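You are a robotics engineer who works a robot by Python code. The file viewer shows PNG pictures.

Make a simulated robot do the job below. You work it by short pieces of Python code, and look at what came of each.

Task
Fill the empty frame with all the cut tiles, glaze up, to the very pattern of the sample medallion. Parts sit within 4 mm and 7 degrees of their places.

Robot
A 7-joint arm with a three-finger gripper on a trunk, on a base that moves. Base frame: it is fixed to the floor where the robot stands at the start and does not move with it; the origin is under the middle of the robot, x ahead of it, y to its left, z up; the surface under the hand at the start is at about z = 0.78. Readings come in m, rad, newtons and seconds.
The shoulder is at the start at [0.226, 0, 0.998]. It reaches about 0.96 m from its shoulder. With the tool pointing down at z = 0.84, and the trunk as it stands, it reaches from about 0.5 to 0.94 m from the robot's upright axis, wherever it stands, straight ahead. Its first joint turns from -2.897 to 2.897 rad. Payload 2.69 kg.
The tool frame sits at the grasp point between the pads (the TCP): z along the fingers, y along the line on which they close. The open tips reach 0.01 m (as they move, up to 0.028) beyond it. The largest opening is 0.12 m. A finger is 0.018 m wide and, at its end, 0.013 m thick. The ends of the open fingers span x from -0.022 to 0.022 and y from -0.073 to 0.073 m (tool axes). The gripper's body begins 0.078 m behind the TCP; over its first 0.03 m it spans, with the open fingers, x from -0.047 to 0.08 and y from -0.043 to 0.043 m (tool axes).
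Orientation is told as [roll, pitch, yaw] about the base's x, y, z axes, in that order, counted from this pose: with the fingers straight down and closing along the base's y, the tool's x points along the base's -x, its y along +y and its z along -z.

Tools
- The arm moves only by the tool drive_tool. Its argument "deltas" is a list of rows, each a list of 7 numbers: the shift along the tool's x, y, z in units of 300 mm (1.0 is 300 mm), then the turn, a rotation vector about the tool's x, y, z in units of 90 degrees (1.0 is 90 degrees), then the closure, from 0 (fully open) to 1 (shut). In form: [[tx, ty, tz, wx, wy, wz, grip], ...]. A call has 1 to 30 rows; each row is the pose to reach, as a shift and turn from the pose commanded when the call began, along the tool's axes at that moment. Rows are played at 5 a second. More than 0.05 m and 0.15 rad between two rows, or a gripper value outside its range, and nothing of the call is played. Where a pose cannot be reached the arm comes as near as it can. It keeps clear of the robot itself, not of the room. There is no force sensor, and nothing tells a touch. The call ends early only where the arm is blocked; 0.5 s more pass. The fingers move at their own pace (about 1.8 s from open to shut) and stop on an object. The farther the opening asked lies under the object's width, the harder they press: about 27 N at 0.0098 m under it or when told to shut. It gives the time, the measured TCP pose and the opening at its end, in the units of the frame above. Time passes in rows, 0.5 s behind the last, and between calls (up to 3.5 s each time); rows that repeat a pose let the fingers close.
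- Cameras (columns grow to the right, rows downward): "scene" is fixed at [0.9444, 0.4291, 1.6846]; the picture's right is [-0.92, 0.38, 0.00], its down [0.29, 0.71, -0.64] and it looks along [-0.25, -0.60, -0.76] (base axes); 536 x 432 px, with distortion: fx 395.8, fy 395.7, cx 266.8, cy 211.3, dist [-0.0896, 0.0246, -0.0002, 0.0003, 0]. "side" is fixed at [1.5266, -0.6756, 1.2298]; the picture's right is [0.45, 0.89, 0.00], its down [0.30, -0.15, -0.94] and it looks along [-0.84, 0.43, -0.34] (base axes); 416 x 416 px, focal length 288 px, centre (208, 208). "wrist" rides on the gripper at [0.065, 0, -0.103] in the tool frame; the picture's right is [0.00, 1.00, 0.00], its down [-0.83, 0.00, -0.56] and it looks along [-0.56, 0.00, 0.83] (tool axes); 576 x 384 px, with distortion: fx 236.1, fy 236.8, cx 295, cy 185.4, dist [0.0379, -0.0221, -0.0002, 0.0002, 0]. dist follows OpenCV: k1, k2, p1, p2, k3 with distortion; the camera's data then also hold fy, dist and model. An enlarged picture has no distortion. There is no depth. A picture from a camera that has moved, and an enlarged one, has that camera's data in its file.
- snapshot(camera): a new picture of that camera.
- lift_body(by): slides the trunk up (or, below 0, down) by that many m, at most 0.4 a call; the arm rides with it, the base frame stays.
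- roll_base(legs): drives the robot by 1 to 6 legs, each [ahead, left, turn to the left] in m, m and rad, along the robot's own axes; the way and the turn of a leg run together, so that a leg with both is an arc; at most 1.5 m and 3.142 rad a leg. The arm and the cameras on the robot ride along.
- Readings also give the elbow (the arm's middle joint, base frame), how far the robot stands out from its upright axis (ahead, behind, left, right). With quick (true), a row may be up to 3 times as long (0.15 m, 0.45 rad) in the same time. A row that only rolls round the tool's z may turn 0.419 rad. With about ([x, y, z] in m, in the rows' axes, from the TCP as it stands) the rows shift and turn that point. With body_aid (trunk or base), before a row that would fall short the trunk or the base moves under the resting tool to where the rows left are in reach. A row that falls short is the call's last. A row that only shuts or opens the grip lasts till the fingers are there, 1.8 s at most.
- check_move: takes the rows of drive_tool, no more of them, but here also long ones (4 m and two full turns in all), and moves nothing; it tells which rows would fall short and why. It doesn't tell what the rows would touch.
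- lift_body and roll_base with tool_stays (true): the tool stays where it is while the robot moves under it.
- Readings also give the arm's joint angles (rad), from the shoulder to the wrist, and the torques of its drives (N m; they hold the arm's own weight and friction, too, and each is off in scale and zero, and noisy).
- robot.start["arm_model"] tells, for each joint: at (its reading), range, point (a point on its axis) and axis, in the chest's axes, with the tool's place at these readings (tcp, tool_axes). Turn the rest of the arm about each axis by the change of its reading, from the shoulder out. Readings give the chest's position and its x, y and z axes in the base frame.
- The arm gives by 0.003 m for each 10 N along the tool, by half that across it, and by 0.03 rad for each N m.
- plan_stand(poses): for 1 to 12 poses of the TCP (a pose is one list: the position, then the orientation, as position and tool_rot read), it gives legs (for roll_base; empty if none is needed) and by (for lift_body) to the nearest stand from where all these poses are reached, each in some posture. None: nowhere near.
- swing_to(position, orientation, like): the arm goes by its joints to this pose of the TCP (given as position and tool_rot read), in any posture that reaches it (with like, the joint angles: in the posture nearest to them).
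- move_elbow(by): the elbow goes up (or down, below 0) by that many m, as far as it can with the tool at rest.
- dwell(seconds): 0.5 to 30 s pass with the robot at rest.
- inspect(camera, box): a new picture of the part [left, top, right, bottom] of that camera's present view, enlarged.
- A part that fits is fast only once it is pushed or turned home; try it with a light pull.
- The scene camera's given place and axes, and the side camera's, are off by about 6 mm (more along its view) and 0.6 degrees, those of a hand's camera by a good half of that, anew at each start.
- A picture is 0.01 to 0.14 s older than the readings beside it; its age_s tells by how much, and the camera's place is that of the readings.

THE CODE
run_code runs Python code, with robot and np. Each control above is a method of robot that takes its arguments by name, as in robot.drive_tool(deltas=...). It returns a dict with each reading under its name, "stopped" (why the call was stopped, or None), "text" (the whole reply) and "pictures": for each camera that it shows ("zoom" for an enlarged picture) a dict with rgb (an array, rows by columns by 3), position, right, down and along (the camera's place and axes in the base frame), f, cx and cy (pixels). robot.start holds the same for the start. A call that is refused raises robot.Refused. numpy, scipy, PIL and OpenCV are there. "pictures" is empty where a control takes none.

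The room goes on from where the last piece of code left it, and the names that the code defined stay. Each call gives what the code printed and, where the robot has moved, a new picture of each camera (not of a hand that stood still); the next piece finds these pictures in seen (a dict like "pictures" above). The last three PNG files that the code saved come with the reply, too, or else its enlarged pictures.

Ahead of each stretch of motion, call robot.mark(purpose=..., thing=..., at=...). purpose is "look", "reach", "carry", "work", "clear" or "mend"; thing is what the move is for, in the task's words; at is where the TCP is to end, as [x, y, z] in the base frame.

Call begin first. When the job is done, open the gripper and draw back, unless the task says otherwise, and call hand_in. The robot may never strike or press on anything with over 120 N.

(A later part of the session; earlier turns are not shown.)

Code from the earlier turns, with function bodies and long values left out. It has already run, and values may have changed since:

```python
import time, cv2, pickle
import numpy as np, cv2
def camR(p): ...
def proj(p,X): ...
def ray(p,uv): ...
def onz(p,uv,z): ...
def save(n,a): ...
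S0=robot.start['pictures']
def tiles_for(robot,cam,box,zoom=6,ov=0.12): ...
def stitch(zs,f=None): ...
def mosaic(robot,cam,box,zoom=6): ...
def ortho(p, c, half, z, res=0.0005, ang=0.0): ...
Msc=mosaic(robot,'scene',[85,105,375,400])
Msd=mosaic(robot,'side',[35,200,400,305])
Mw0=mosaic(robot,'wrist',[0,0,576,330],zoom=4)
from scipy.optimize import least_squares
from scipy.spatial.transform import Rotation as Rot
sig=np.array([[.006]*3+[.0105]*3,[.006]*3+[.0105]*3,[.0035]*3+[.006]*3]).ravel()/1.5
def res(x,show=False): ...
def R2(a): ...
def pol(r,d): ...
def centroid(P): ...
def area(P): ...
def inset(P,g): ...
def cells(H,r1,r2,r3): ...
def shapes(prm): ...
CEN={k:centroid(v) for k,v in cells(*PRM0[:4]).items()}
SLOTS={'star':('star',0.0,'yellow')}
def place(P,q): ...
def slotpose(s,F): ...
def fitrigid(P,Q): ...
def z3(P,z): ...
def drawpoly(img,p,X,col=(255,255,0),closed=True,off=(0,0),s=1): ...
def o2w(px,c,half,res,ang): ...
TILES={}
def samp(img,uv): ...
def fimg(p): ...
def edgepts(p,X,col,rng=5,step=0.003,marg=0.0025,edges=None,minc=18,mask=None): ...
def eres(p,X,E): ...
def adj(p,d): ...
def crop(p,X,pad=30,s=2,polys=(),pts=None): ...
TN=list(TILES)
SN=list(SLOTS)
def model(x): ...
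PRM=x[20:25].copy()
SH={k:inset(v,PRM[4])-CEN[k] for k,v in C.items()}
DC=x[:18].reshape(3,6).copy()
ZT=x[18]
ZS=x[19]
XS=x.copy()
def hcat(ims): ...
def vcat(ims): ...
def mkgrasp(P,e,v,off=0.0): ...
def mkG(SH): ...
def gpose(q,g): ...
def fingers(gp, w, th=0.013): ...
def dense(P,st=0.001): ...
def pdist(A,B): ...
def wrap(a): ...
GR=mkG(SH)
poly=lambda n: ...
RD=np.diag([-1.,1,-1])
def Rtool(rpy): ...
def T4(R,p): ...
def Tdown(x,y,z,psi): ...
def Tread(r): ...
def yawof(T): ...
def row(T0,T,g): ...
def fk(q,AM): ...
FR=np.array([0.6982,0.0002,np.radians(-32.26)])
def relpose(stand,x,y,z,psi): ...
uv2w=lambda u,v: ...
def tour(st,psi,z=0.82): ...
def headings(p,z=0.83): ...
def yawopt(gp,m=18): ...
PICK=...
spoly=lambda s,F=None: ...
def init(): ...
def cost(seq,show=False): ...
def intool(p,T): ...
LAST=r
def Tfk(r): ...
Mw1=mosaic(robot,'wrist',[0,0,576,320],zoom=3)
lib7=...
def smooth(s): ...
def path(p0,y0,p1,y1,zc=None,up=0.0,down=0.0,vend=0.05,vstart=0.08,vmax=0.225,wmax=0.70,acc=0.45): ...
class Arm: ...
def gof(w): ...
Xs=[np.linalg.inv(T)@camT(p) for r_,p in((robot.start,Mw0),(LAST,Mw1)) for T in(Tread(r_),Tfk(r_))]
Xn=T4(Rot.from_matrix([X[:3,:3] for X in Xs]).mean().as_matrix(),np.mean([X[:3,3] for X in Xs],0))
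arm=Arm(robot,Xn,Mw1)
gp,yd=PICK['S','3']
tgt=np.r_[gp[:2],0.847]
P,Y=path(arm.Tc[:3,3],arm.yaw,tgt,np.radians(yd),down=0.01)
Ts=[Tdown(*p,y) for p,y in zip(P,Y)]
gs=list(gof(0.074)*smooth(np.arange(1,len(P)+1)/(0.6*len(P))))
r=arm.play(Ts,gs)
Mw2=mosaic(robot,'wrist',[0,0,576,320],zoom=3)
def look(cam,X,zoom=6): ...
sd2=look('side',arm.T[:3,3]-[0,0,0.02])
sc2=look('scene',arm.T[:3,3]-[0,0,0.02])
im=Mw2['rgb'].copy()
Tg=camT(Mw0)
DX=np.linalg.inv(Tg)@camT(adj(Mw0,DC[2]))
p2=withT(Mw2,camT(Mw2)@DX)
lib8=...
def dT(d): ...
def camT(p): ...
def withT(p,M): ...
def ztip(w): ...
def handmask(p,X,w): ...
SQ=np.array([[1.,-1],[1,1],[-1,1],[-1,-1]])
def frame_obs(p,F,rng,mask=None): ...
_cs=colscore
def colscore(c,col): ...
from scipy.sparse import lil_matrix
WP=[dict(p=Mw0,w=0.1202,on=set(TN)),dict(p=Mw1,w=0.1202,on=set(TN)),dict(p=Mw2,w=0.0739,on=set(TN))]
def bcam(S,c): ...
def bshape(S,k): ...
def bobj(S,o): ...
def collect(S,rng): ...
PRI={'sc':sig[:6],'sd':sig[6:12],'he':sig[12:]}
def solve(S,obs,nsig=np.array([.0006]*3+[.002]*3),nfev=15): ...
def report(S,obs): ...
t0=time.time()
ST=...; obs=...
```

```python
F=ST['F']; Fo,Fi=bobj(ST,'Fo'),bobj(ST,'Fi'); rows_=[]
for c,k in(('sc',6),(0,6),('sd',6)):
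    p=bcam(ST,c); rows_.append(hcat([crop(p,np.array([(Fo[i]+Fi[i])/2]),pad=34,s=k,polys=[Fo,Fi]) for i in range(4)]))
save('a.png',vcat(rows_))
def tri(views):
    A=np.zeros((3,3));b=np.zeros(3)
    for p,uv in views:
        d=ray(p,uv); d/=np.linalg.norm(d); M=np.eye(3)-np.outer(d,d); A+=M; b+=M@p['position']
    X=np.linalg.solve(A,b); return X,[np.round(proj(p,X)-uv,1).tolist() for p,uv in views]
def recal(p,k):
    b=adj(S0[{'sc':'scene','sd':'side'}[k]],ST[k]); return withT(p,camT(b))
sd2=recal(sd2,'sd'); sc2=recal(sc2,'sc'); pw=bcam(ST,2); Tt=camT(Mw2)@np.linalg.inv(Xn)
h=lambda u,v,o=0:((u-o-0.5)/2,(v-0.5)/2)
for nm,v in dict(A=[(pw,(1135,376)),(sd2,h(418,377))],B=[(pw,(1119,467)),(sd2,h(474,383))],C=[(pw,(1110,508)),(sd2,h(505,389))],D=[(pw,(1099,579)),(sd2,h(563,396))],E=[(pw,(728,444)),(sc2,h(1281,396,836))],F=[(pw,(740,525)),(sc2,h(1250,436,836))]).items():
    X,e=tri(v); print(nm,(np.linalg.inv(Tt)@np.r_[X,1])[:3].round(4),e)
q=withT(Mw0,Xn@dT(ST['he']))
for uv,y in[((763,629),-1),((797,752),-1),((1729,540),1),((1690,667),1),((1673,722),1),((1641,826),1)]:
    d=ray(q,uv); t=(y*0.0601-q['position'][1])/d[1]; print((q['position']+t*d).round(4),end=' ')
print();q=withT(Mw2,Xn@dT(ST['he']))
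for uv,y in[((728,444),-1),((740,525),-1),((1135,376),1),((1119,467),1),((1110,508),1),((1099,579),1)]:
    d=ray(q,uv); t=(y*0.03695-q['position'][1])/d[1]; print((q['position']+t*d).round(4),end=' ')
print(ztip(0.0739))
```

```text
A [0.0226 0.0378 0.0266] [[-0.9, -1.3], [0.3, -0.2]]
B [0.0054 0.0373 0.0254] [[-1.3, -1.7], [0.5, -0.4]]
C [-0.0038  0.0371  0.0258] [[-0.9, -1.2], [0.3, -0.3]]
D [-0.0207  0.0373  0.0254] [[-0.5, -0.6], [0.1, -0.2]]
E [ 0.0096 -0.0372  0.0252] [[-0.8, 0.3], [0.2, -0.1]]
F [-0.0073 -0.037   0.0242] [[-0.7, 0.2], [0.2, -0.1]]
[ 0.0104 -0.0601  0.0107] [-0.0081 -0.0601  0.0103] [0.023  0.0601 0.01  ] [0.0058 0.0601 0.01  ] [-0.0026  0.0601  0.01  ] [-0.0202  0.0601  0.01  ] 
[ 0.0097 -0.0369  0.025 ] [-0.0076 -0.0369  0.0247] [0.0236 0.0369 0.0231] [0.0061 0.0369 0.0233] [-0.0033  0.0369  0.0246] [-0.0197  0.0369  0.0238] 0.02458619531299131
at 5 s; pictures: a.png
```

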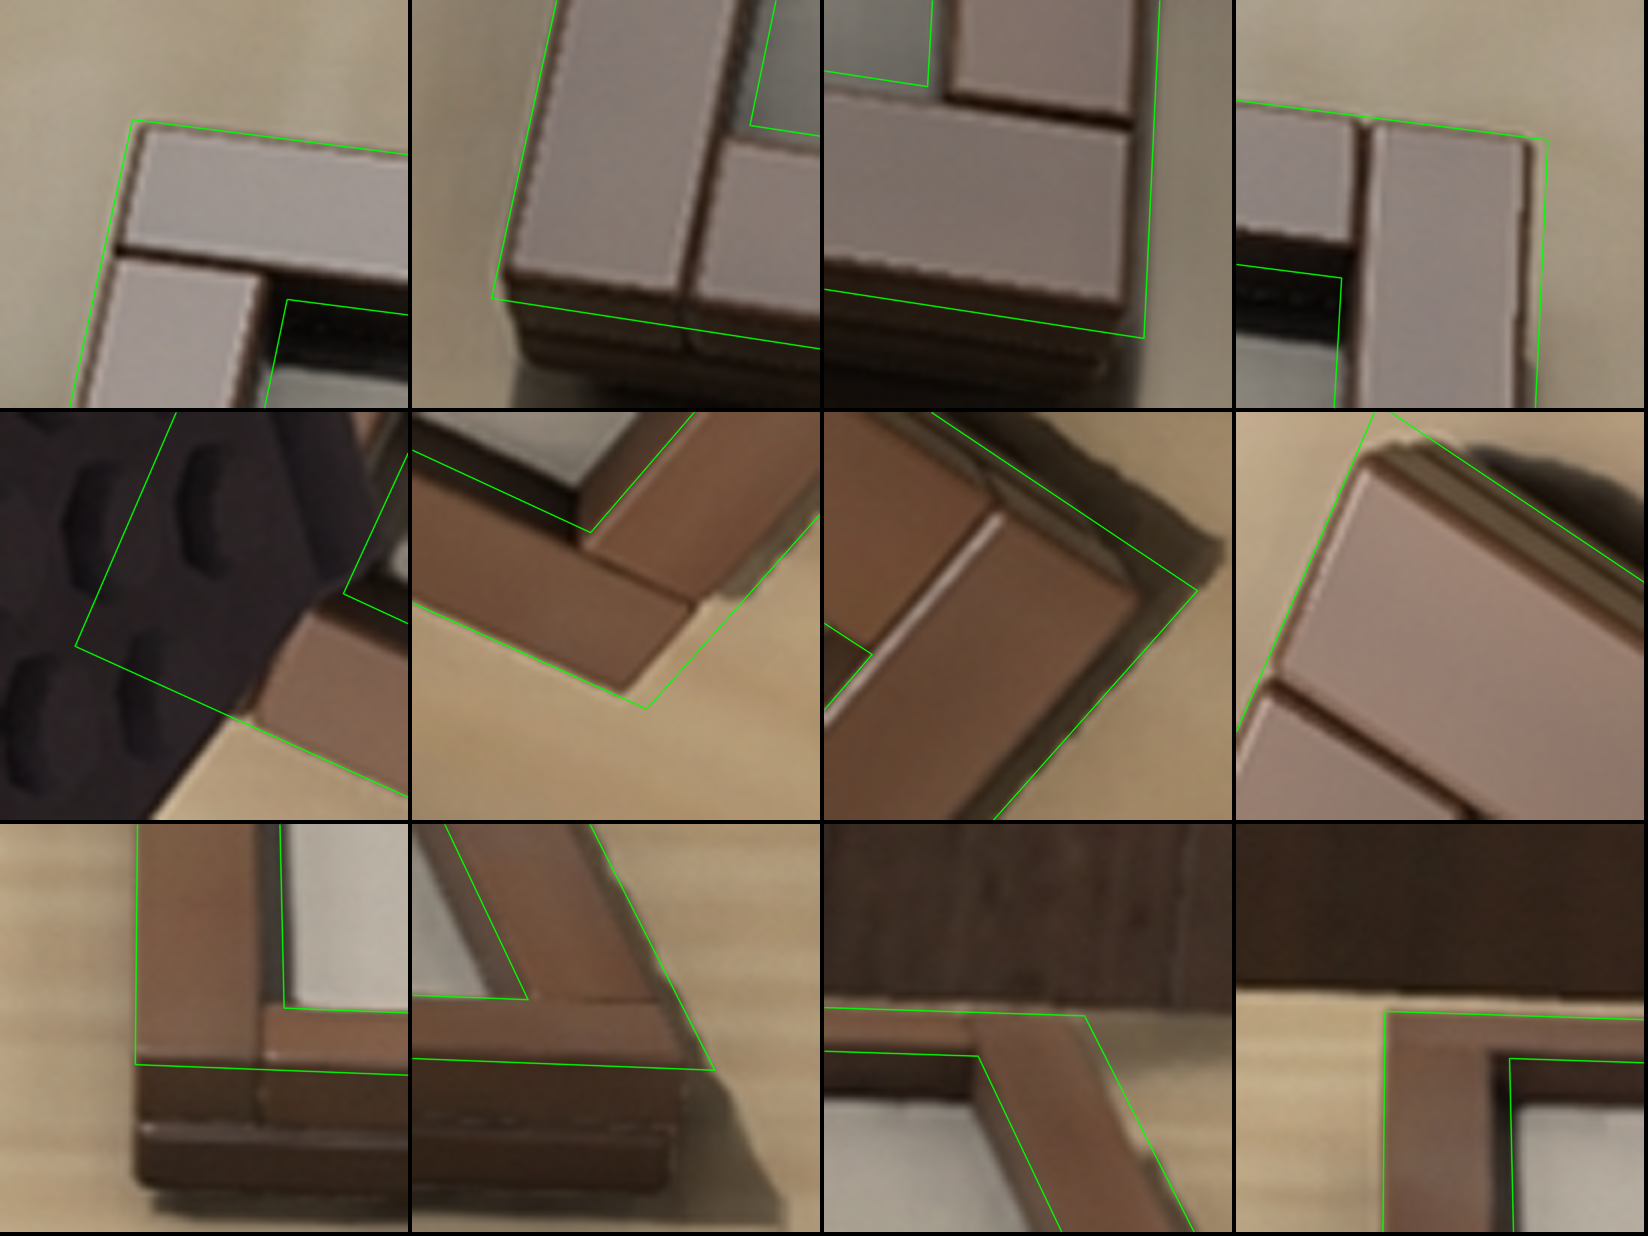

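```python
lib9=r'''
def colscore(c,col):
    if col=='rim': return 2.5*(c[...,0]-2*c[...,1]+c[...,2])
    if col=='nrim': return -2.5*(c[...,0]-2*c[...,1]+c[...,2])
    return _cs(c,col)
def frame_obs(p,F,rng,mask=None):
    c=R2(-F[2])@(np.asarray(p['position'])[:2]-F[:2]); nr=np.array([[1,0],[0,1],[-1,0],[0,-1]])@c
    Eo=edgepts(p,z3(place(SQ*F[3],F),F[5]),'rim',rng,edges=[i for i in range(4) if nr[i]<F[3]+0.003],mask=mask,minc=18,marg=0.004)
    Ei=edgepts(p,z3(place(SQ*F[4],F),F[5]),'nrim',rng,edges=[i for i in range(4) if nr[i]>F[4]-0.003],mask=mask,minc=18,marg=0.004)
    return Eo,Ei
'''
open('lib9.py','w').write(lib9); exec(lib9)
ST['F']=np.array([0.6988,0.0002,-0.5638,0.1178,0.1058,0.7955])
for rg in(4,3):
    obs=collect(ST,rg); ST=solve(ST,obs)
report(ST,obs)
F=ST['F']; Fo,Fi=bobj(ST,'Fo'),bobj(ST,'Fi'); rows_=[]
for c,k in(('sc',4),(0,4),(1,4),('sd',4)):
    p=bcam(ST,c); rows_.append(hcat([crop(p,np.array([(Fo[i]+Fi[i])/2]),pad=34,s=k,polys=[Fo,Fi]) for i in range(4) if proj(p,Fi[i])[1]>0]))
save('a.png',vcat(rows_))
```

```text
sc [ -3.2  -1.2  -0.1  -3.7 -23.5  -4.1]
sd [-0.1 -0.2  2.  -1.1 -3.9 -2.2]
he [-1.4  1.6  1.7  4.7  1.5  0.8]
n0 [-0.   0.4 -0.2  0.4 -1.   0.3]
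n1 [-0.1 -0.2 -0.2 -0.1  2.1 -0.5]
n2 [ 0.  -0.1  0.5  0.8 -0.7  0.4]
z [0.80264 0.80456] prm [104.88  33.84  65.88  87.81   0.51] F [ 6.9950e-01 -2.0000e-04 -5.6440e-01  1.1778e-01  1.0523e-01  7.9660e-01]
sc 2044 mad 0.19 [('Fo', 228, 0.08, 0.18), ('Fi', 64, 0.15, 0.19)]
sd 1173 mad 0.27 [('Fo', 151, -0.14, 0.21), ('Fi', 131, -0.06, 0.23)]
0 990 mad 0.21 [('Fo', 203, 0.03, 0.12), ('Fi', 68, -0.04, 0.12)]
1 1264 mad 0.19 [('Fo', 164, -0.11, 0.15), ('Fi', 68, -0.15, 0.18)]
2 216 mad 0.22 []
at 5 s; pictures: a.png
```

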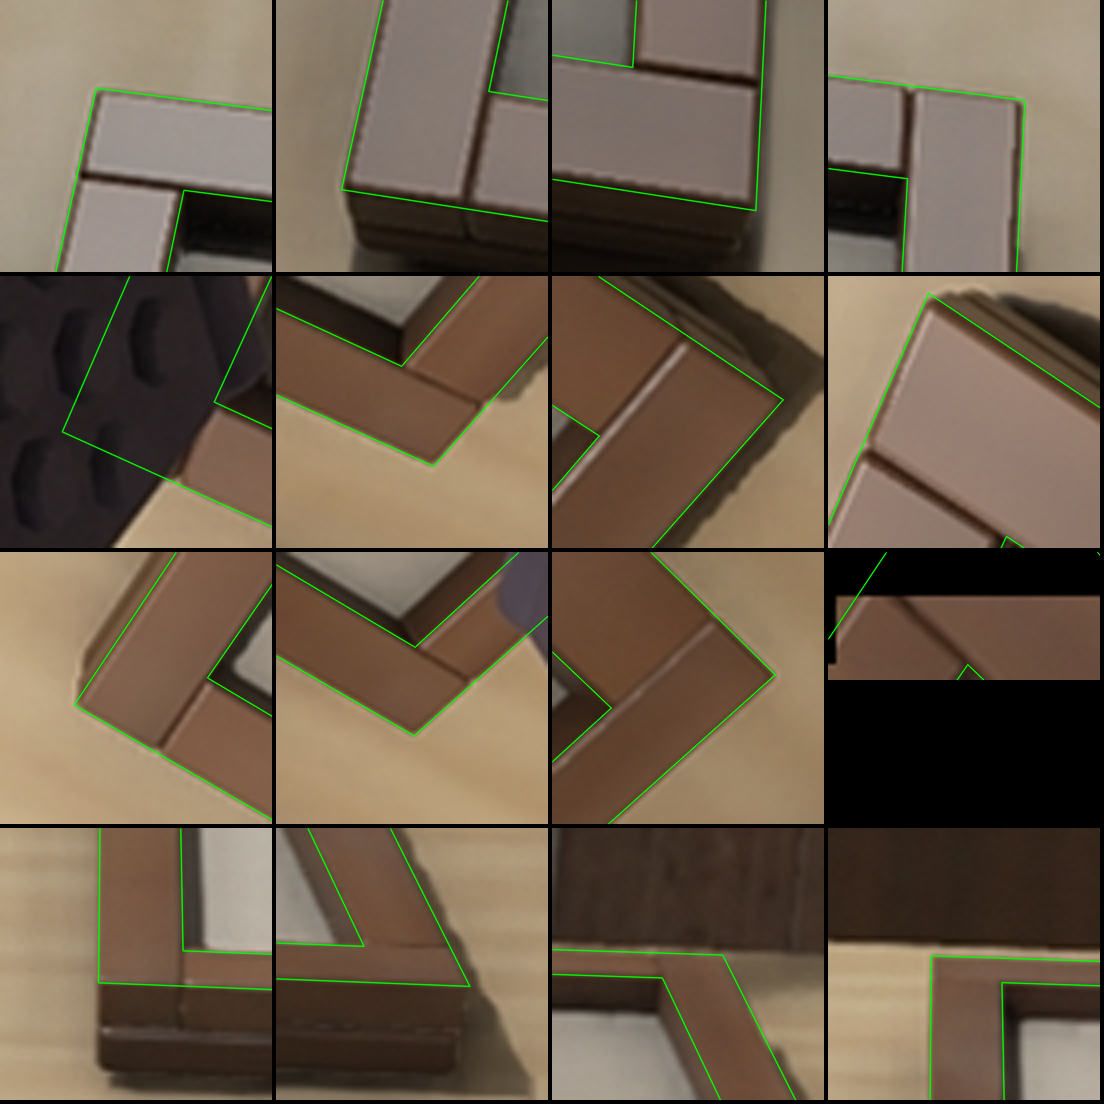

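```python
FO=[(Mw0,0.1202,[((763,629),.0087,-1),((797,752),-.0087,-1),((1729,540),.0217,1),((1690,667),.0043,1),((1673,722),-.0043,1),((1641,826),-.0217,1)]),
    (Mw2,0.0739,[((728,444),.0087,-1),((740,525),-.0087,-1),((1135,376),.0217,1),((1119,467),.0043,1),((1110,508),-.0043,1),((1099,579),-.0217,1)])]
def gripcentre(S):
    def f(d):
        return np.concatenate([(proj(withT(p,Xn@dT(S['he'])),np.array([x,s*w/2,ztip(w)])+d)-uv)*708/p['f'] for p,w,L in FO for uv,x,s in L])
    s=least_squares(f,np.zeros(3),x_scale=1e-3); return s.x,np.abs(s.fun).mean()
def refresh():
    global SH,GR,ZT,ZS,FR,GC,HE,PRM
    PRM=ST['prm']; SH={k:bshape(ST,k) for k in CEN}; GR=mkG(SH); g=GR['red']['long']
    GR['red']['rev']=dict(c=g['c']+[0.0008,0],psi=g['psi']+np.pi,w=g['w']-0.0016)
    ZT,ZS=ST['z']; FR=ST['F'][:3]; GC=gripcentre(ST)[0]; HE=dT(ST['he'])
    for n in TN: TILES[n]['q']=ST[n]
refresh(); print(gripcentre(ST))
def near(a,ref): return ref+wrap(a-ref)
def graspT(n,gn,d):
    g=GR[TILES[n]['kind']][gn]; gp=gpose(TILES[n]['q'],g); y=near(gp[2],np.radians(PICK[n,gn][1]))
    T=Tdown(gp[0],gp[1],ZT-d+ztip(g['w']),y)@T4(np.eye(3),-GC); return T,y,g
def offset():  # commanded minus measured: shift and yaw
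    return arm.Tc[:3,3]-arm.T[:3,3], wrap(yawof(arm.Tc)-yawof(arm.T))
Tg,yg,g=graspT('S','3',0.006); o,oy=offset()
robot.mark(purpose='reach',thing='yellow star tile',at=Tg[:3,3].tolist())
P,Y=path(arm.Tc[:3,3],arm.yaw,Tg[:3,3]+o,yg+oy,down=0.008,vstart=0.04)
Ts=[Tdown(*p,y) for p,y in zip(P,Y)]; gs=[arm.g]*len(P)
Ts+=[Ts[-1]]*2; gs+=[gof(g['w']-0.006)]*2
r=arm.play(Ts,gs); print(Tg[:3,3],g['w'])
Mw3=mosaic(robot,'wrist',[100,40,480,280],zoom=3)
sd3=recal(look('side',arm.T[:3,3]-[0,0,0.02]),'sd')
save('a.png',hcat([Mw3['rgb'][100:,250:1000],cv2.resize(sd3['rgb'],None,fx=1.5,fy=1.5,interpolation=cv2.INTER_CUBIC)]))
```

```text
(array([ 4.82609125e-04,  1.88465913e-05, -7.55256876e-04]), np.float64(1.0136729239431044))
t6.6 rows5  [ 0.7509 -0.4104  0.8222] yaw43.2 err [-1.9 -1.4 -0.2] [ 3.3 -2.8  3.5] w 0.0598 q [-0.44, 1.79, 1.6, 1.77, 1.36, 1.51, 1.07]
[ 0.75158822 -0.40900282  0.82249956] 0.059678710080342534
at 7 s; pictures: scene, wrist, side, a.png
```

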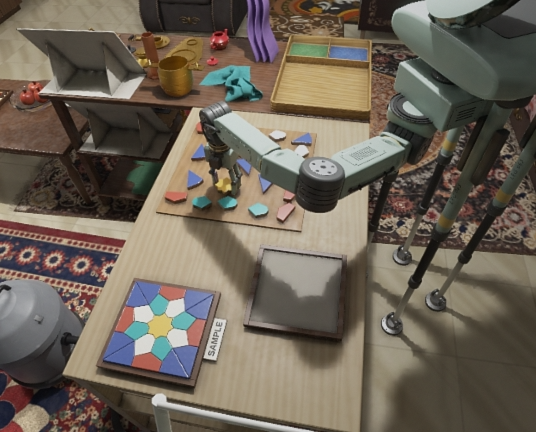

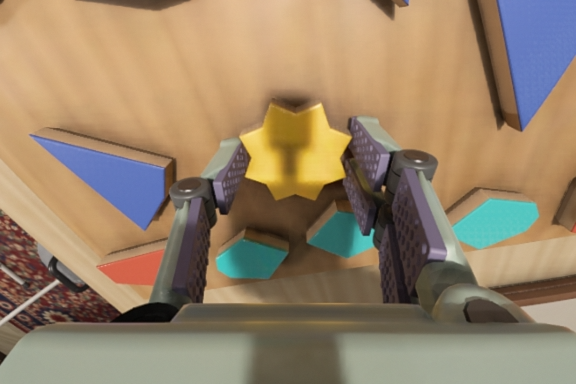

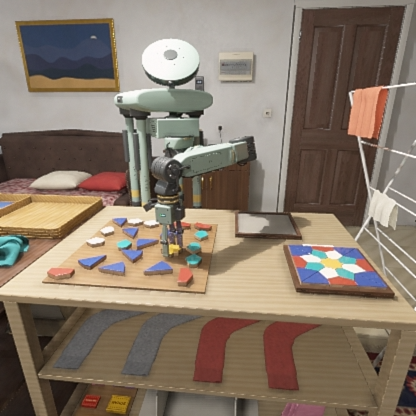

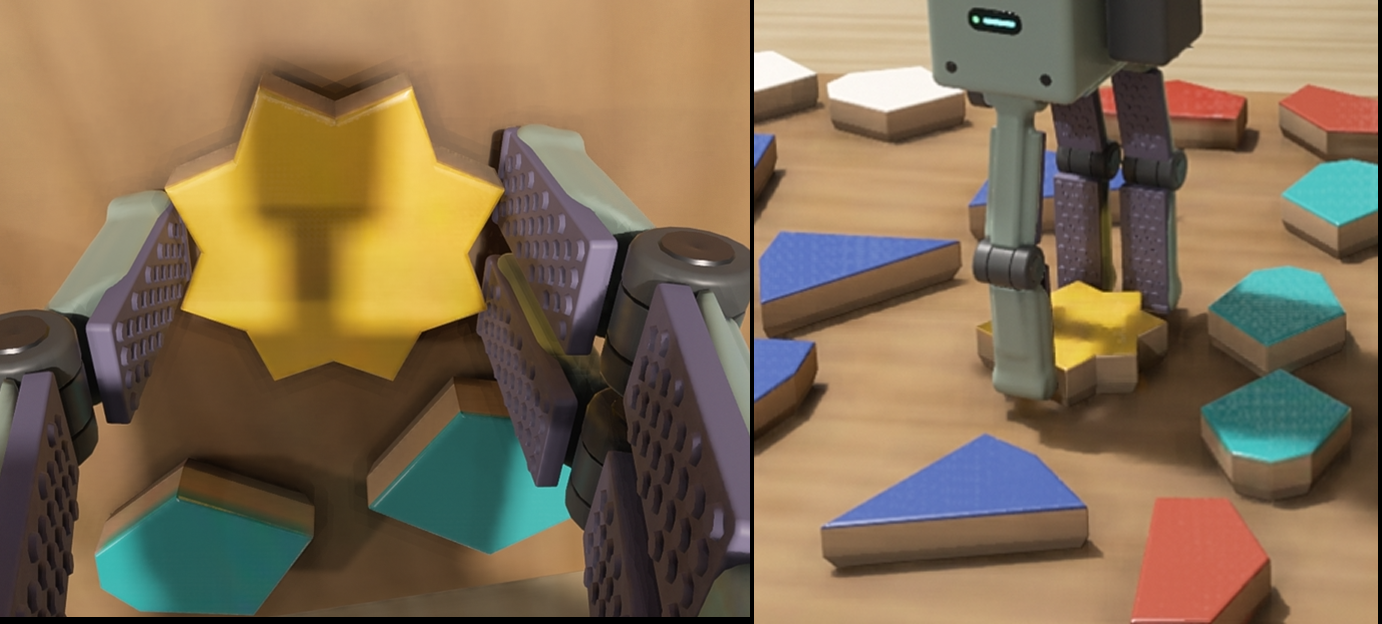

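```python
def Tpl(q,z): return T4(Rot.from_euler('z',q[2]).as_matrix(),[q[0],q[1],z])
def tf(T,P): return P@T[:3,:3].T+T[:3,3]
def wcam(p,d=np.zeros(6)): return withT(p,camT(p)@dT(d)@HE)
def nominal_hold(n,gn,d):
    Tg,y,g=graspT(n,gn,d); return np.linalg.inv(Tg)@Tpl(TILES[n]['q'],ZT)
def fit_hold(p,n,H0,rngs=(14,6,3),verbose=True):
    "tile pose in the tool frame from a hand picture"
    fimg(p); Tt=camT(p)@np.linalg.inv(Xn); pc=wcam(p); P=z3(SH[TILES[n]['kind']],0); d=np.zeros(6)
    sg=np.array([.003,.003,.001,.02,.02,.05])
    for rg in rngs:
        E=edgepts(pc,tf(Tt@H0@dT(d),P),TILES[n]['col'],rg,step=0.0012,marg=0.002)
        s=least_squares(lambda d:np.r_[eres(pc,tf(Tt@H0@dT(d),P),E)/0.4,3*d/sg],d,loss='cauchy' if rg<10 else 'soft_l1',x_scale=sg); d=s.x
    H=H0@dT(d); W=Tt@H
    if verbose: print('hold: n',len(E),'mad %.2f'%(np.median(np.abs(s.fun[:-6]))*0.4),'d',(d*1e3).round(1),'world z %.4f'%W[2,3],'tilt',(W[:2,2]*1e3).round(0),'depth %.1f'%((ztip(arm.last['gripper_width'])+GC[2]-H[2,3])*1e3))
    return H
H0=nominal_hold('S','3',0.006); Hh=fit_hold(Mw3,'S',H0)
def put_T(H,q,z,yref):
    "upright tool pose that sets the held tile at q with its top at z"
    y=near(q[2]-np.arctan2(*(RD@H[:3,0])[1::-1]),yref); R=Rtool([0,0,y]); return T4(R,np.r_[q[:2],z]-R@H[:3,3]),y
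qs=slotpose('star',FR); Th,yh=put_T(Hh,qs,ZS+0.021,np.radians(35)); print(np.degrees(yh))
o,oy=np.array([0.001,0.0005,0]),-0.003
robot.mark(purpose='carry',thing='yellow star tile',at=Th[:3,3].tolist())
P,Y=path(arm.Tc[:3,3],arm.yaw,Th[:3,3]+o,yh+oy,zc=0.885,up=0.022,down=0.006)
r=arm.play([Tdown(*p,y) for p,y in zip(P,Y)],[arm.g]*len(P))
Mw4=mosaic(robot,'wrist',[0,0,576,320],zoom=3); Hh2=fit_hold(Mw4,'S',Hh)
im=Mw4['rgb'].copy(); pc=wcam(Mw4)
for X in(bobj(ST,'Fo'),bobj(ST,'Fi')):
    drawpoly(im,pc,X,(0,255,0))
drawpoly(im,pc,tf(arm.T@Hh2,z3(SH['star'],0)),(0,255,0))
save('a.png',cv2.resize(im[:930],None,fx=0.7,fy=0.7,interpolation=cv2.INTER_AREA))
```

```text
hold: n 144 mad 0.18 d [-0.1 -0.2  0.1 -1.7  0.6  0.5] world z 0.8024 tilt [-2. -2.] depth 6.1
35.13382687259019
t9.6 rows13  [0.6984 0.0022 0.8455] yaw35.0 err [-2.2  0.9  0.2] [-2.9  1.7  4.2] w 0.0598 q [-1.44, 1.68, 1.43, 1.98, 1.41, 1.66, 1.98]
hold: n 129 mad 0.23 d [ 0.1  0.  -0.2 -3.4 -3.3 -0.9] world z 0.8256 tilt [2. 9.] depth 5.9
at 10 s; pictures: scene, wrist, side, a.png
```

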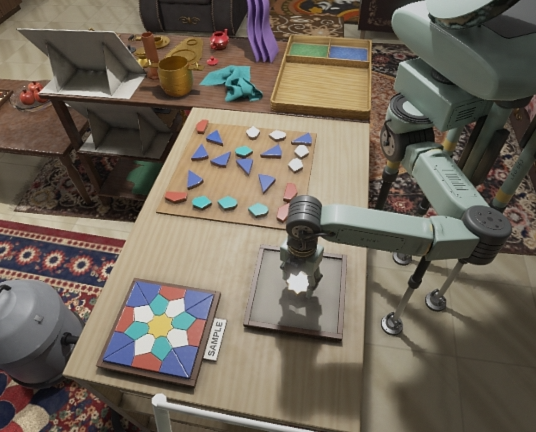

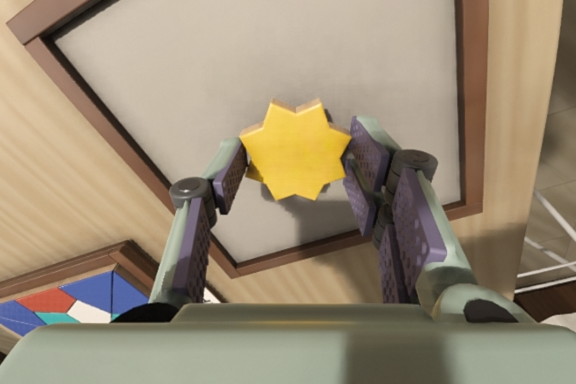

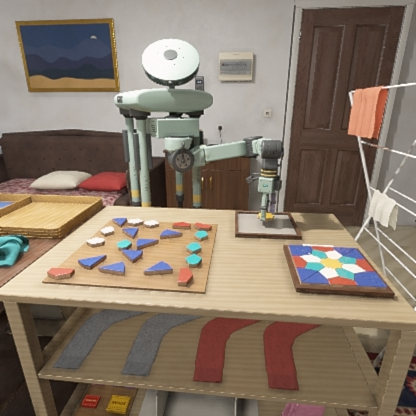

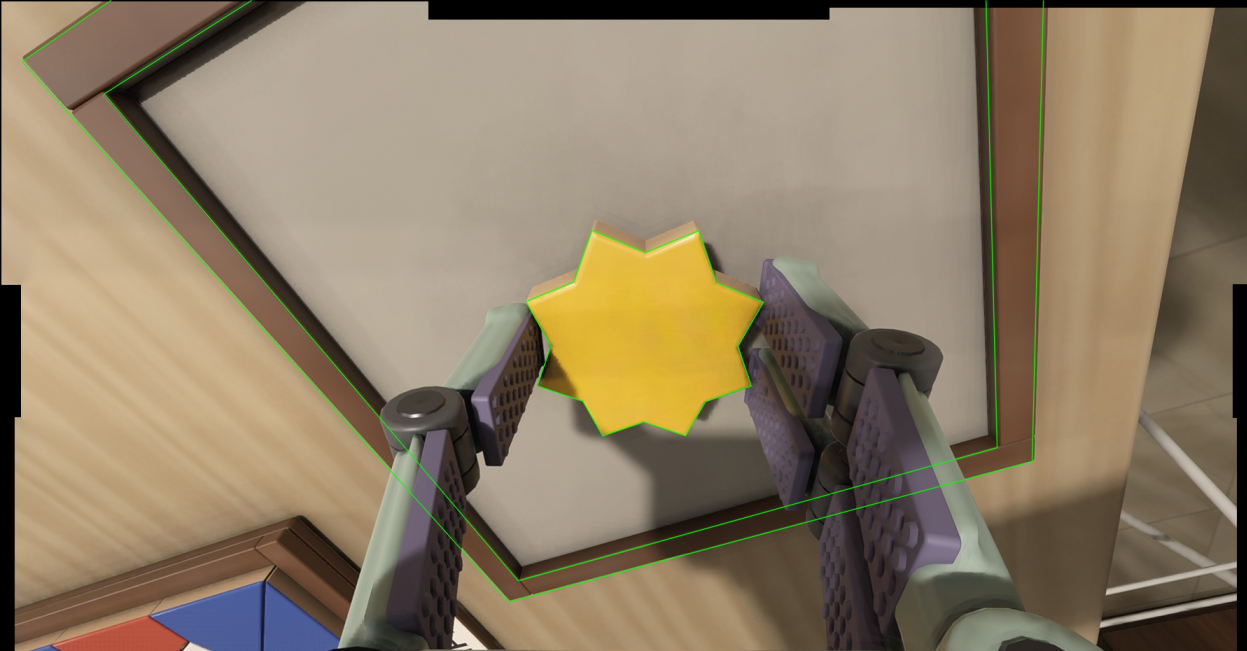

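```python
def addwp(p,w,on=(),fr=True):
    WP.append(dict(p=p,w=w,on=set(on),fr=fr)); ST['n%d'%(len(WP)-1)]=np.zeros(6)
addwp(Mw3,0.0598,set(TN)-{'S'},False); addwp(Mw4,0.0598)
NS=np.array([.0003]*3+[.001]*3)
for rg in(5,3):
    obs=collect(ST,rg); ST=solve(ST,obs,NS)
report(ST,obs); refresh(); print(gripcentre(ST))
Hh=fit_hold(Mw4,'S',Hh2,(5,3))
```

```text
sc [ -4.2  -2.   -0.1  -3.6 -23.7  -2.5]
sd [ 0.7  0.3  2.  -1.1 -3.8 -0.6]
he [-2.8  1.5  1.6  4.1  2.5 -0.7]
n0 [-0.1  0.2 -0.2  0.4 -1.1  0.2]
n1 [ 0.1 -0.1 -0.1  0.1  1.8 -0.5]
n2 [ 0.1 -0.2  0.2  0.6 -0.3  0.3]
n3 [ 0.   0.   0.  -0.1  0.   0. ]
n4 [-0.1  0.   0.1 -0.8 -0.2 -0. ]
z [0.80285 0.8048 ] prm [104.87  33.84  65.87  87.8    0.51] F [ 0.69939 -0.00133 -0.56271  0.11774  0.1052   0.79676]
sc 2045 mad 0.19 [('Fo', 228, 0.11, 0.19), ('Fi', 64, 0.18, 0.2)]
sd 1172 mad 0.27 [('Fo', 151, -0.11, 0.2), ('Fi', 131, -0.07, 0.23)]
0 991 mad 0.21 [('Fo', 203, 0.0, 0.12), ('Fi', 68, -0.01, 0.11)]
1 1264 mad 0.20 [('Fo', 164, -0.12, 0.17), ('Fi', 68, -0.2, 0.22)]
2 216 mad 0.21 []
3 12 mad 0.16 []
4 124 mad 0.24 [('Fo', 124, -0.07, 0.24)]
(array([ 0.00058553, -0.00119557, -0.00078083]), np.float64(1.0809240432524312))
hold: n 128 mad 0.22 d [ 1.1 -0.5  0.   0.6 -0.5  1.8] world z 0.8256 tilt [1. 8.] depth 5.9
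at 10 s; pictures: none, as the robot has not moved
```

```python
def locate(p,placed=(),rngs=(7,3),verbose=True,hold=None):
    "correction of the hand camera's pose from the rim and the seated tiles"
    fimg(p); d=np.zeros(6); sg=np.array([.0003]*3+[.001]*3); mk0=handmask(p,Xn@HE,arm.last['gripper_width']); mk=mk0
    if hold is not None:
        m=np.zeros(p['rgb'].shape[:2],np.uint8); cv2.fillConvexPoly(m,cv2.convexHull(proj(wcam(p),np.vstack([hold,hold-[0,0,0.016]])).astype(np.float32)).astype(np.int32),1); m=cv2.dilate(m,np.ones((15,15),np.uint8))
        mk=lambda P,uv: mk0(P,uv)|(m[np.clip(uv[:,1],0,m.shape[0]-1).astype(int),np.clip(uv[:,0],0,m.shape[1]-1).astype(int)]>0)
    for rg in rngs:
        pc=wcam(p,d); ob=list(zip((bobj(ST,'Fo'),bobj(ST,'Fi')),frame_obs(pc,ST['F'],rg,mk)))[:1]
        s=least_squares(lambda d:np.concatenate([eres(wcam(p,d),X,E)/0.6 for X,E in ob]+[3*d/sg]),d,loss='soft_l1',x_scale=sg); d=s.x
    if verbose: print('rim: n',len(ob[0][1]),'mad %.2f'%(np.median(np.abs(s.fun[:-6]))*0.6 if len(s.fun)>6 else 0),'d',(d*1e3).round(1))
    return d,mk
def tileworld(p,H,d): return camT(p)@dT(d)@np.linalg.inv(Xn)@H
def poseerr(W,q):
    e=R2(-FR[2])@(W[:2,3]-q[:2]); return 'off (frame axes) %s mm, %.2f deg, z-seat %.1f mm'%((e*1e3).round(2),np.degrees(wrap(np.arctan2(W[1,0],W[0,0])-q[2])),(W[2,3]-ZS)*1e3)
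def sink(W,q,z,extra=np.zeros(3)):
    "rows that take the held tile from its pose W to q, top at z: first over the place, then straight down"
    dy=wrap(q[2]-np.arctan2(W[1,0],W[0,0])); t=arm.T[:3,3]
    t2=np.r_[q[:2]+R2(dy)@(t[:2]-W[:2,3]),t[2]+z-W[2,3]]; dp=t2-t+extra; h=-dp[2]
    zs=[0.003,0.008]; 
    while zs[-1]<h-0.0055: zs.append(zs[-1]+0.005)
    zs=[a for a in zs if a<h-0.0015]+[h]; fr=[0.8]+[1]*(len(zs)-1) if len(zs)>1 else [1]
    return [Tdown(*(arm.Tc[:3,3]+np.r_[dp[:2]*f,-a]),arm.yaw+dy*f) for a,f in zip(zs,fr)],t2
qs=slotpose('star',FR); d,_=locate(Mw4); W=tileworld(Mw4,Hh,d); print(poseerr(W,qs))
Ts,t2=sink(W,qs,ZS+0.0004)
robot.mark(purpose='carry',thing='yellow star tile',at=t2.tolist())
r=arm.play(Ts,[arm.g]*len(Ts))
Mw5=mosaic(robot,'wrist',[0,0,576,320],zoom=3); H5=fit_hold(Mw5,'S',Hh,(5,3)); d,_=locate(Mw5); print(poseerr(tileworld(Mw5,H5,d),qs))
```

```text
rim: n 120 mad 0.14 d [-0.1 -0.2  0.  -1.8 -0.1 -0.1]
off (frame axes) [-0.93  1.01] mm, 0.03 deg, z-seat 20.8 mm
t10.9 rows5  [6.994e-01 4.000e-04 8.245e-01] yaw34.9 err [-1.5  0.4 -0.4] [-1.1  0.   4.9] w 0.0598 q [-1.44, 1.66, 1.46, 1.99, 1.44, 1.63, 1.97]
hold: n 139 mad 0.20 d [-0.   0.   0.  -2.7 -1.2 -0.5] world z 0.8046 tilt [ 0. 10.] depth 6.0
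rim: n 115 mad 0.10 d [ 0.1 -0.2 -0.9  0.6  0.5 -0.3]
off (frame axes) [ 0.27 -0.56] mm, 0.04 deg, z-seat 0.4 mm
at 11 s; pictures: scene, wrist, side, 154_zoom.png, 155_zoom.png, 156_zoom.png
```

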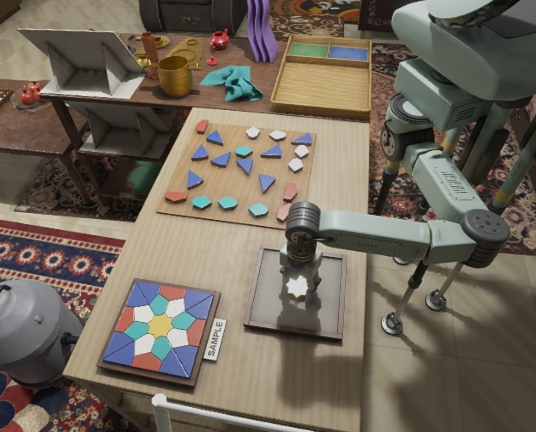

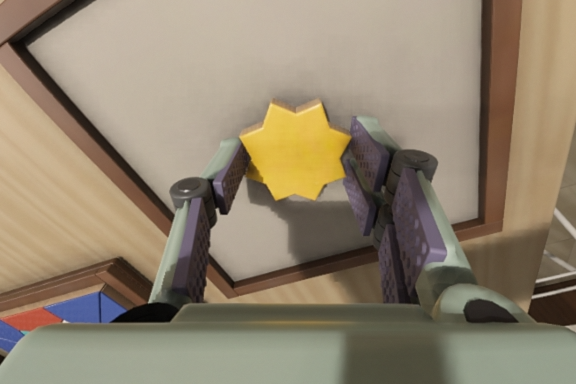

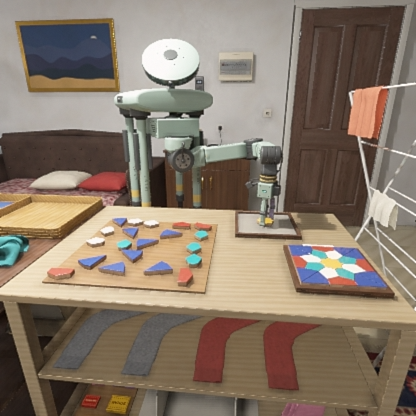

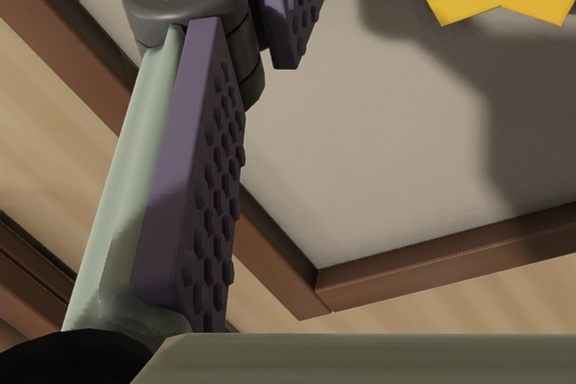

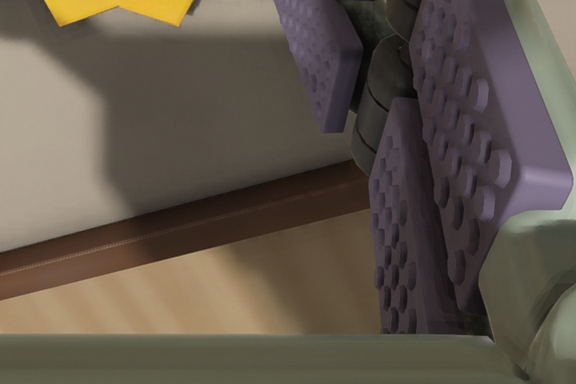

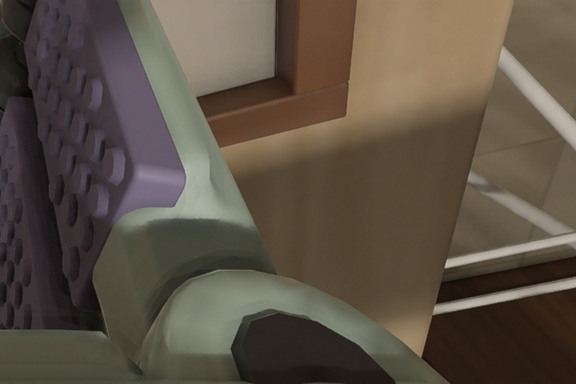

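```python
s=robot.snapshot(camera='wrist')['pictures']['wrist']; T=camT(s)@np.linalg.inv(Xn); print(T[:3,3].round(4),arm.T[:3,3].round(4),s['age_s'],arm.cam['age_s'])
Mw6=mosaic(robot,'wrist',[0,0,576,320],zoom=3); H6=fit_hold(Mw6,'S',Hh,(5,3)); d,_=locate(Mw6); print(poseerr(tileworld(Mw6,H6,d),qs))
def blank(): save('a.png',np.zeros((8,8,3)))
blank()
```

```text
[6.994e-01 4.000e-04 8.245e-01] [6.994e-01 4.000e-04 8.245e-01] 0.036 0.036
hold: n 138 mad 0.20 d [-0.   0.   0.  -2.8 -1.1 -0.5] world z 0.8046 tilt [ 0. 10.] depth 6.0
rim: n 112 mad 0.11 d [ 0.1 -0.2 -0.9  0.6  0.5 -0.2]
off (frame axes) [ 0.28 -0.55] mm, 0.03 deg, z-seat 0.4 mm
at 11 s; pictures: a.png
```

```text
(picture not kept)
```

```python
def fixedviews():
    a=recal(mosaic(robot,'scene',[240,238,352,345]),'sc'); b=recal(mosaic(robot,'side',[232,200,304,245]),'sd'); return a,b
def fit_seated(views,s,q0,z0=None,freez=False,rngs=(5,3),masks=None):
    P=z3(SH[SLOTS[s][0]],0); T0_=Tpl(q0,ZS if z0 is None else z0); d=np.zeros(6)
    sg=np.array([.003,.003,.004,.06,.06,.05]) if freez else np.array([.003,.003,1e-5,1e-4,1e-4,.05])
    for rg in rngs:
        Es=[edgepts(p,tf(T0_@dT(d),P),SLOTS[s][2],rg,step=0.0015,marg=0.002,mask=None if masks is None else masks[i]) for i,p in enumerate(views)]
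        r=least_squares(lambda d:np.concatenate([eres(p,tf(T0_@dT(d),P),E)/0.4 for p,E in zip(views,Es)]+[2*d/sg]),d,loss='cauchy',x_scale=sg); d=r.x
    return T0_@dT(d),[len(E) for E in Es],(np.median(np.abs(r.fun[:-6]))*0.4 if len(r.fun)>6 else 9)
a,b=fixedviews()
for v in([a],[b],[a,b]):
    W,n,m=fit_seated(v,'star',qs); print(poseerr(W,qs),n,m)
W,n,m=fit_seated([a,b],'star',qs,freez=True); print(poseerr(W,qs),n,m)
X=tf(W,z3(SH['star'],0))
save('a.png',hcat([crop(a,X,30,3,[X]),crop(b,X,30,3,[X])]))
for L in arm.log:
    r=L['r']; Tm=L['cam']@np.linalg.inv(Xn)
    print([((T[:3,3]-L['Tc'][:3,3])*1e3).round(1).tolist() for T in(Tm,Tread(r),Tfk(r))])
```

```text
off (frame axes) [ 0.28 -1.23] mm, 0.16 deg, z-seat 0.0 mm [59] 0.22388693286817685
off (frame axes) [-2.19 -0.66] mm, -0.19 deg, z-seat 0.0 mm [83] 0.23952561149373272
off (frame axes) [ 0.07 -1.04] mm, -0.31 deg, z-seat 0.0 mm [61, 85] 0.7572370206702901
off (frame axes) [ 0.22 -0.83] mm, 0.06 deg, z-seat 0.9 mm [59, 85] 0.1950131389853882
[[-1.3, -0.0, 0.1], [-1.5, 0.1, -1.3], [-0.3, -0.9, -0.7]]
[[-1.9, -1.4, -0.2], [-0.2, -0.3, -0.2], [-0.4, -0.4, 0.3]]
[[-2.2, 0.9, 0.2], [-2.0, 1.4, 0.3], [-0.7, 0.3, 0.0]]
[[-1.5, 0.4, -0.4], [-0.8, 0.3, -0.8], [-1.0, -0.3, -0.0]]
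at 11 s; pictures: a.png
```

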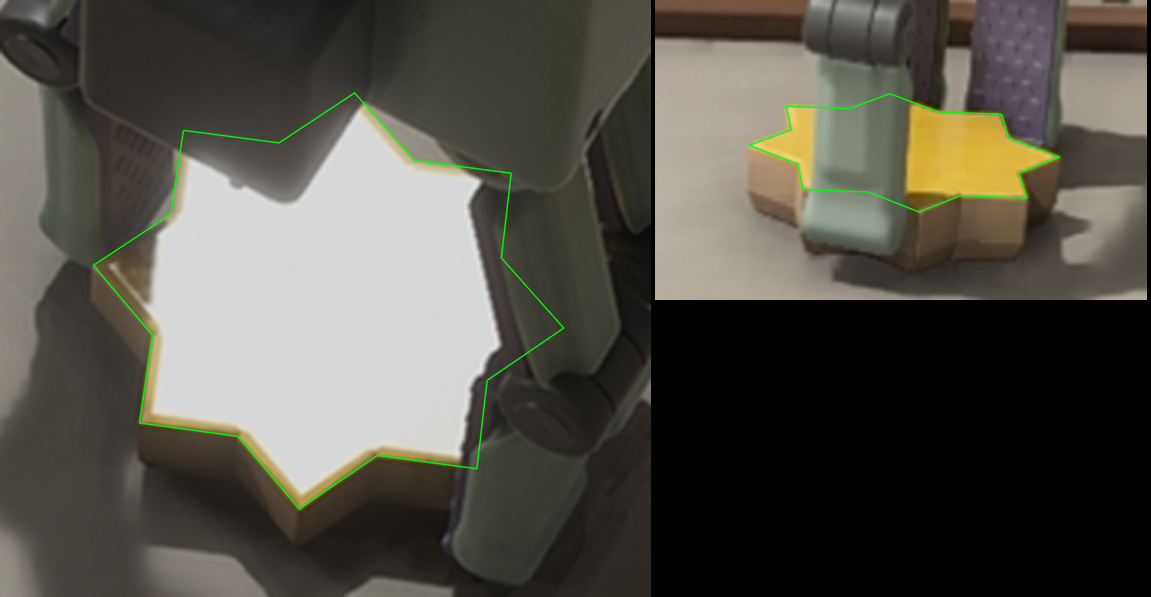

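```python
SEATED={}; DONE=[]
def release(name,wopen,pre=()):
    Ts=list(pre); T=Ts[-1] if Ts else arm.Tc; gs=[arm.g]*len(Ts); go=gof(wopen)
    up=[T4(T[:3,:3],T[:3,3]+[0,0,h]) for h in(0.004,0.014,0.028)]
    robot.mark(purpose='clear',thing=name,at=up[-1][:3,3].tolist())
    return arm.play(Ts+[T,T]+up,gs+[go]*5)
def tname(n): return {'S':'yellow star tile','R':'red tile','B':'blue tile','T':'teal tile','W':'white tile'}[n[0]]
OFFB=np.array([0.0008,0.0005,0.0]); OFFF=np.array([0.0012,-0.0004,0.0]); OFFY=-0.0035
def reach(n,gn,d=0.006,squeeze=0.006,clear=0.012):
    Tg,yg,g=graspT(n,gn,d); z0=arm.Tc[2,3]
    P,Y=path(arm.Tc[:3,3],arm.yaw,Tg[:3,3]+OFFB,yg+OFFY,zc=0.875,up=max(0.001,0.85-z0),down=0.022,vstart=0.12)
    assert len(P)<=28,len(P)
    Ts=[Tdown(*p,y) for p,y in zip(P,Y)]; go=gof(g['w']+clear); gs=[go]*len(P)
    Ts+=[Ts[-1]]*2; gs+=[go,gof(g['w']-squeeze)]
    c=arm.play(Ts,gs,dry=True)
    if c!='every row is in reach': print(c); raise RuntimeError('not in reach')
    robot.mark(purpose='reach',thing=tname(n),at=Tg[:3,3].tolist())
    r=arm.play(Ts,gs); print('  width expected %.4f'%g['w'],'grasp err',((arm.T[:3,3]-Tg[:3,3])*1e3).round(1))
    assert not r['stopped'] and abs(r['gripper_width']-g['w'])<0.003
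    return nominal_hold(n,gn,d)
dp=np.r_[R2(FR[2])@[-0.00025,0.0007],-0.0008]
T=T4(arm.Tc[:3,:3],arm.Tc[:3,3]+dp)
release('yellow star tile',0.0598+0.009,pre=[T,T])
DONE.append('S')
Hn=reach('Bf','rim')
Mw7=mosaic(robot,'wrist',[0,0,576,320],zoom=3); Hh=fit_hold(Mw7,'Bf',Hn)
a,b=fixedviews()
for v,fz in(([a],False),([b],False),([a,b],True)):
    W,n,m=fit_seated(v,'star',qs,freez=fz); print(poseerr(W,qs),n,m)
save('a.png',Mw7['rgb'][150:800,450:1350])
```

```text
t12.9 rows7  [7.004e-01 4.000e-04 8.530e-01] yaw34.9 err [-0.6 -0.4  0.9] [ 1.3 -0.6  4.5] w 0.0684 q [-1.44, 1.69, 1.41, 1.97, 1.4, 1.67, 1.97]
t16.3 rows14  [ 0.63   -0.3855  0.8211] yaw33.6 err [ 0.7  0.4 -1.8] [6.6 0.4 3.6] w 0.0566 q [-0.58, 1.84, 1.54, 2.19, 1.33, 1.45, 0.96]
  width expected 0.0569 grasp err [ 1.5  0.9 -1.8]
hold: n 158 mad 0.08 d [-0.3  0.8  0.1  4.2  5.8 -7.4] world z 0.8012 tilt [1. 1.] depth 6.1
off (frame axes) [0.11 0.14] mm, 0.20 deg, z-seat -0.0 mm [112] 0.17047659224349232
off (frame axes) [1.22 0.13] mm, 0.19 deg, z-seat -0.0 mm [79] 0.25017291788366147
off (frame axes) [0.12 0.08] mm, 0.07 deg, z-seat -0.1 mm [112, 81] 0.206154229597163
at 16 s; pictures: scene, wrist, side, a.png
```

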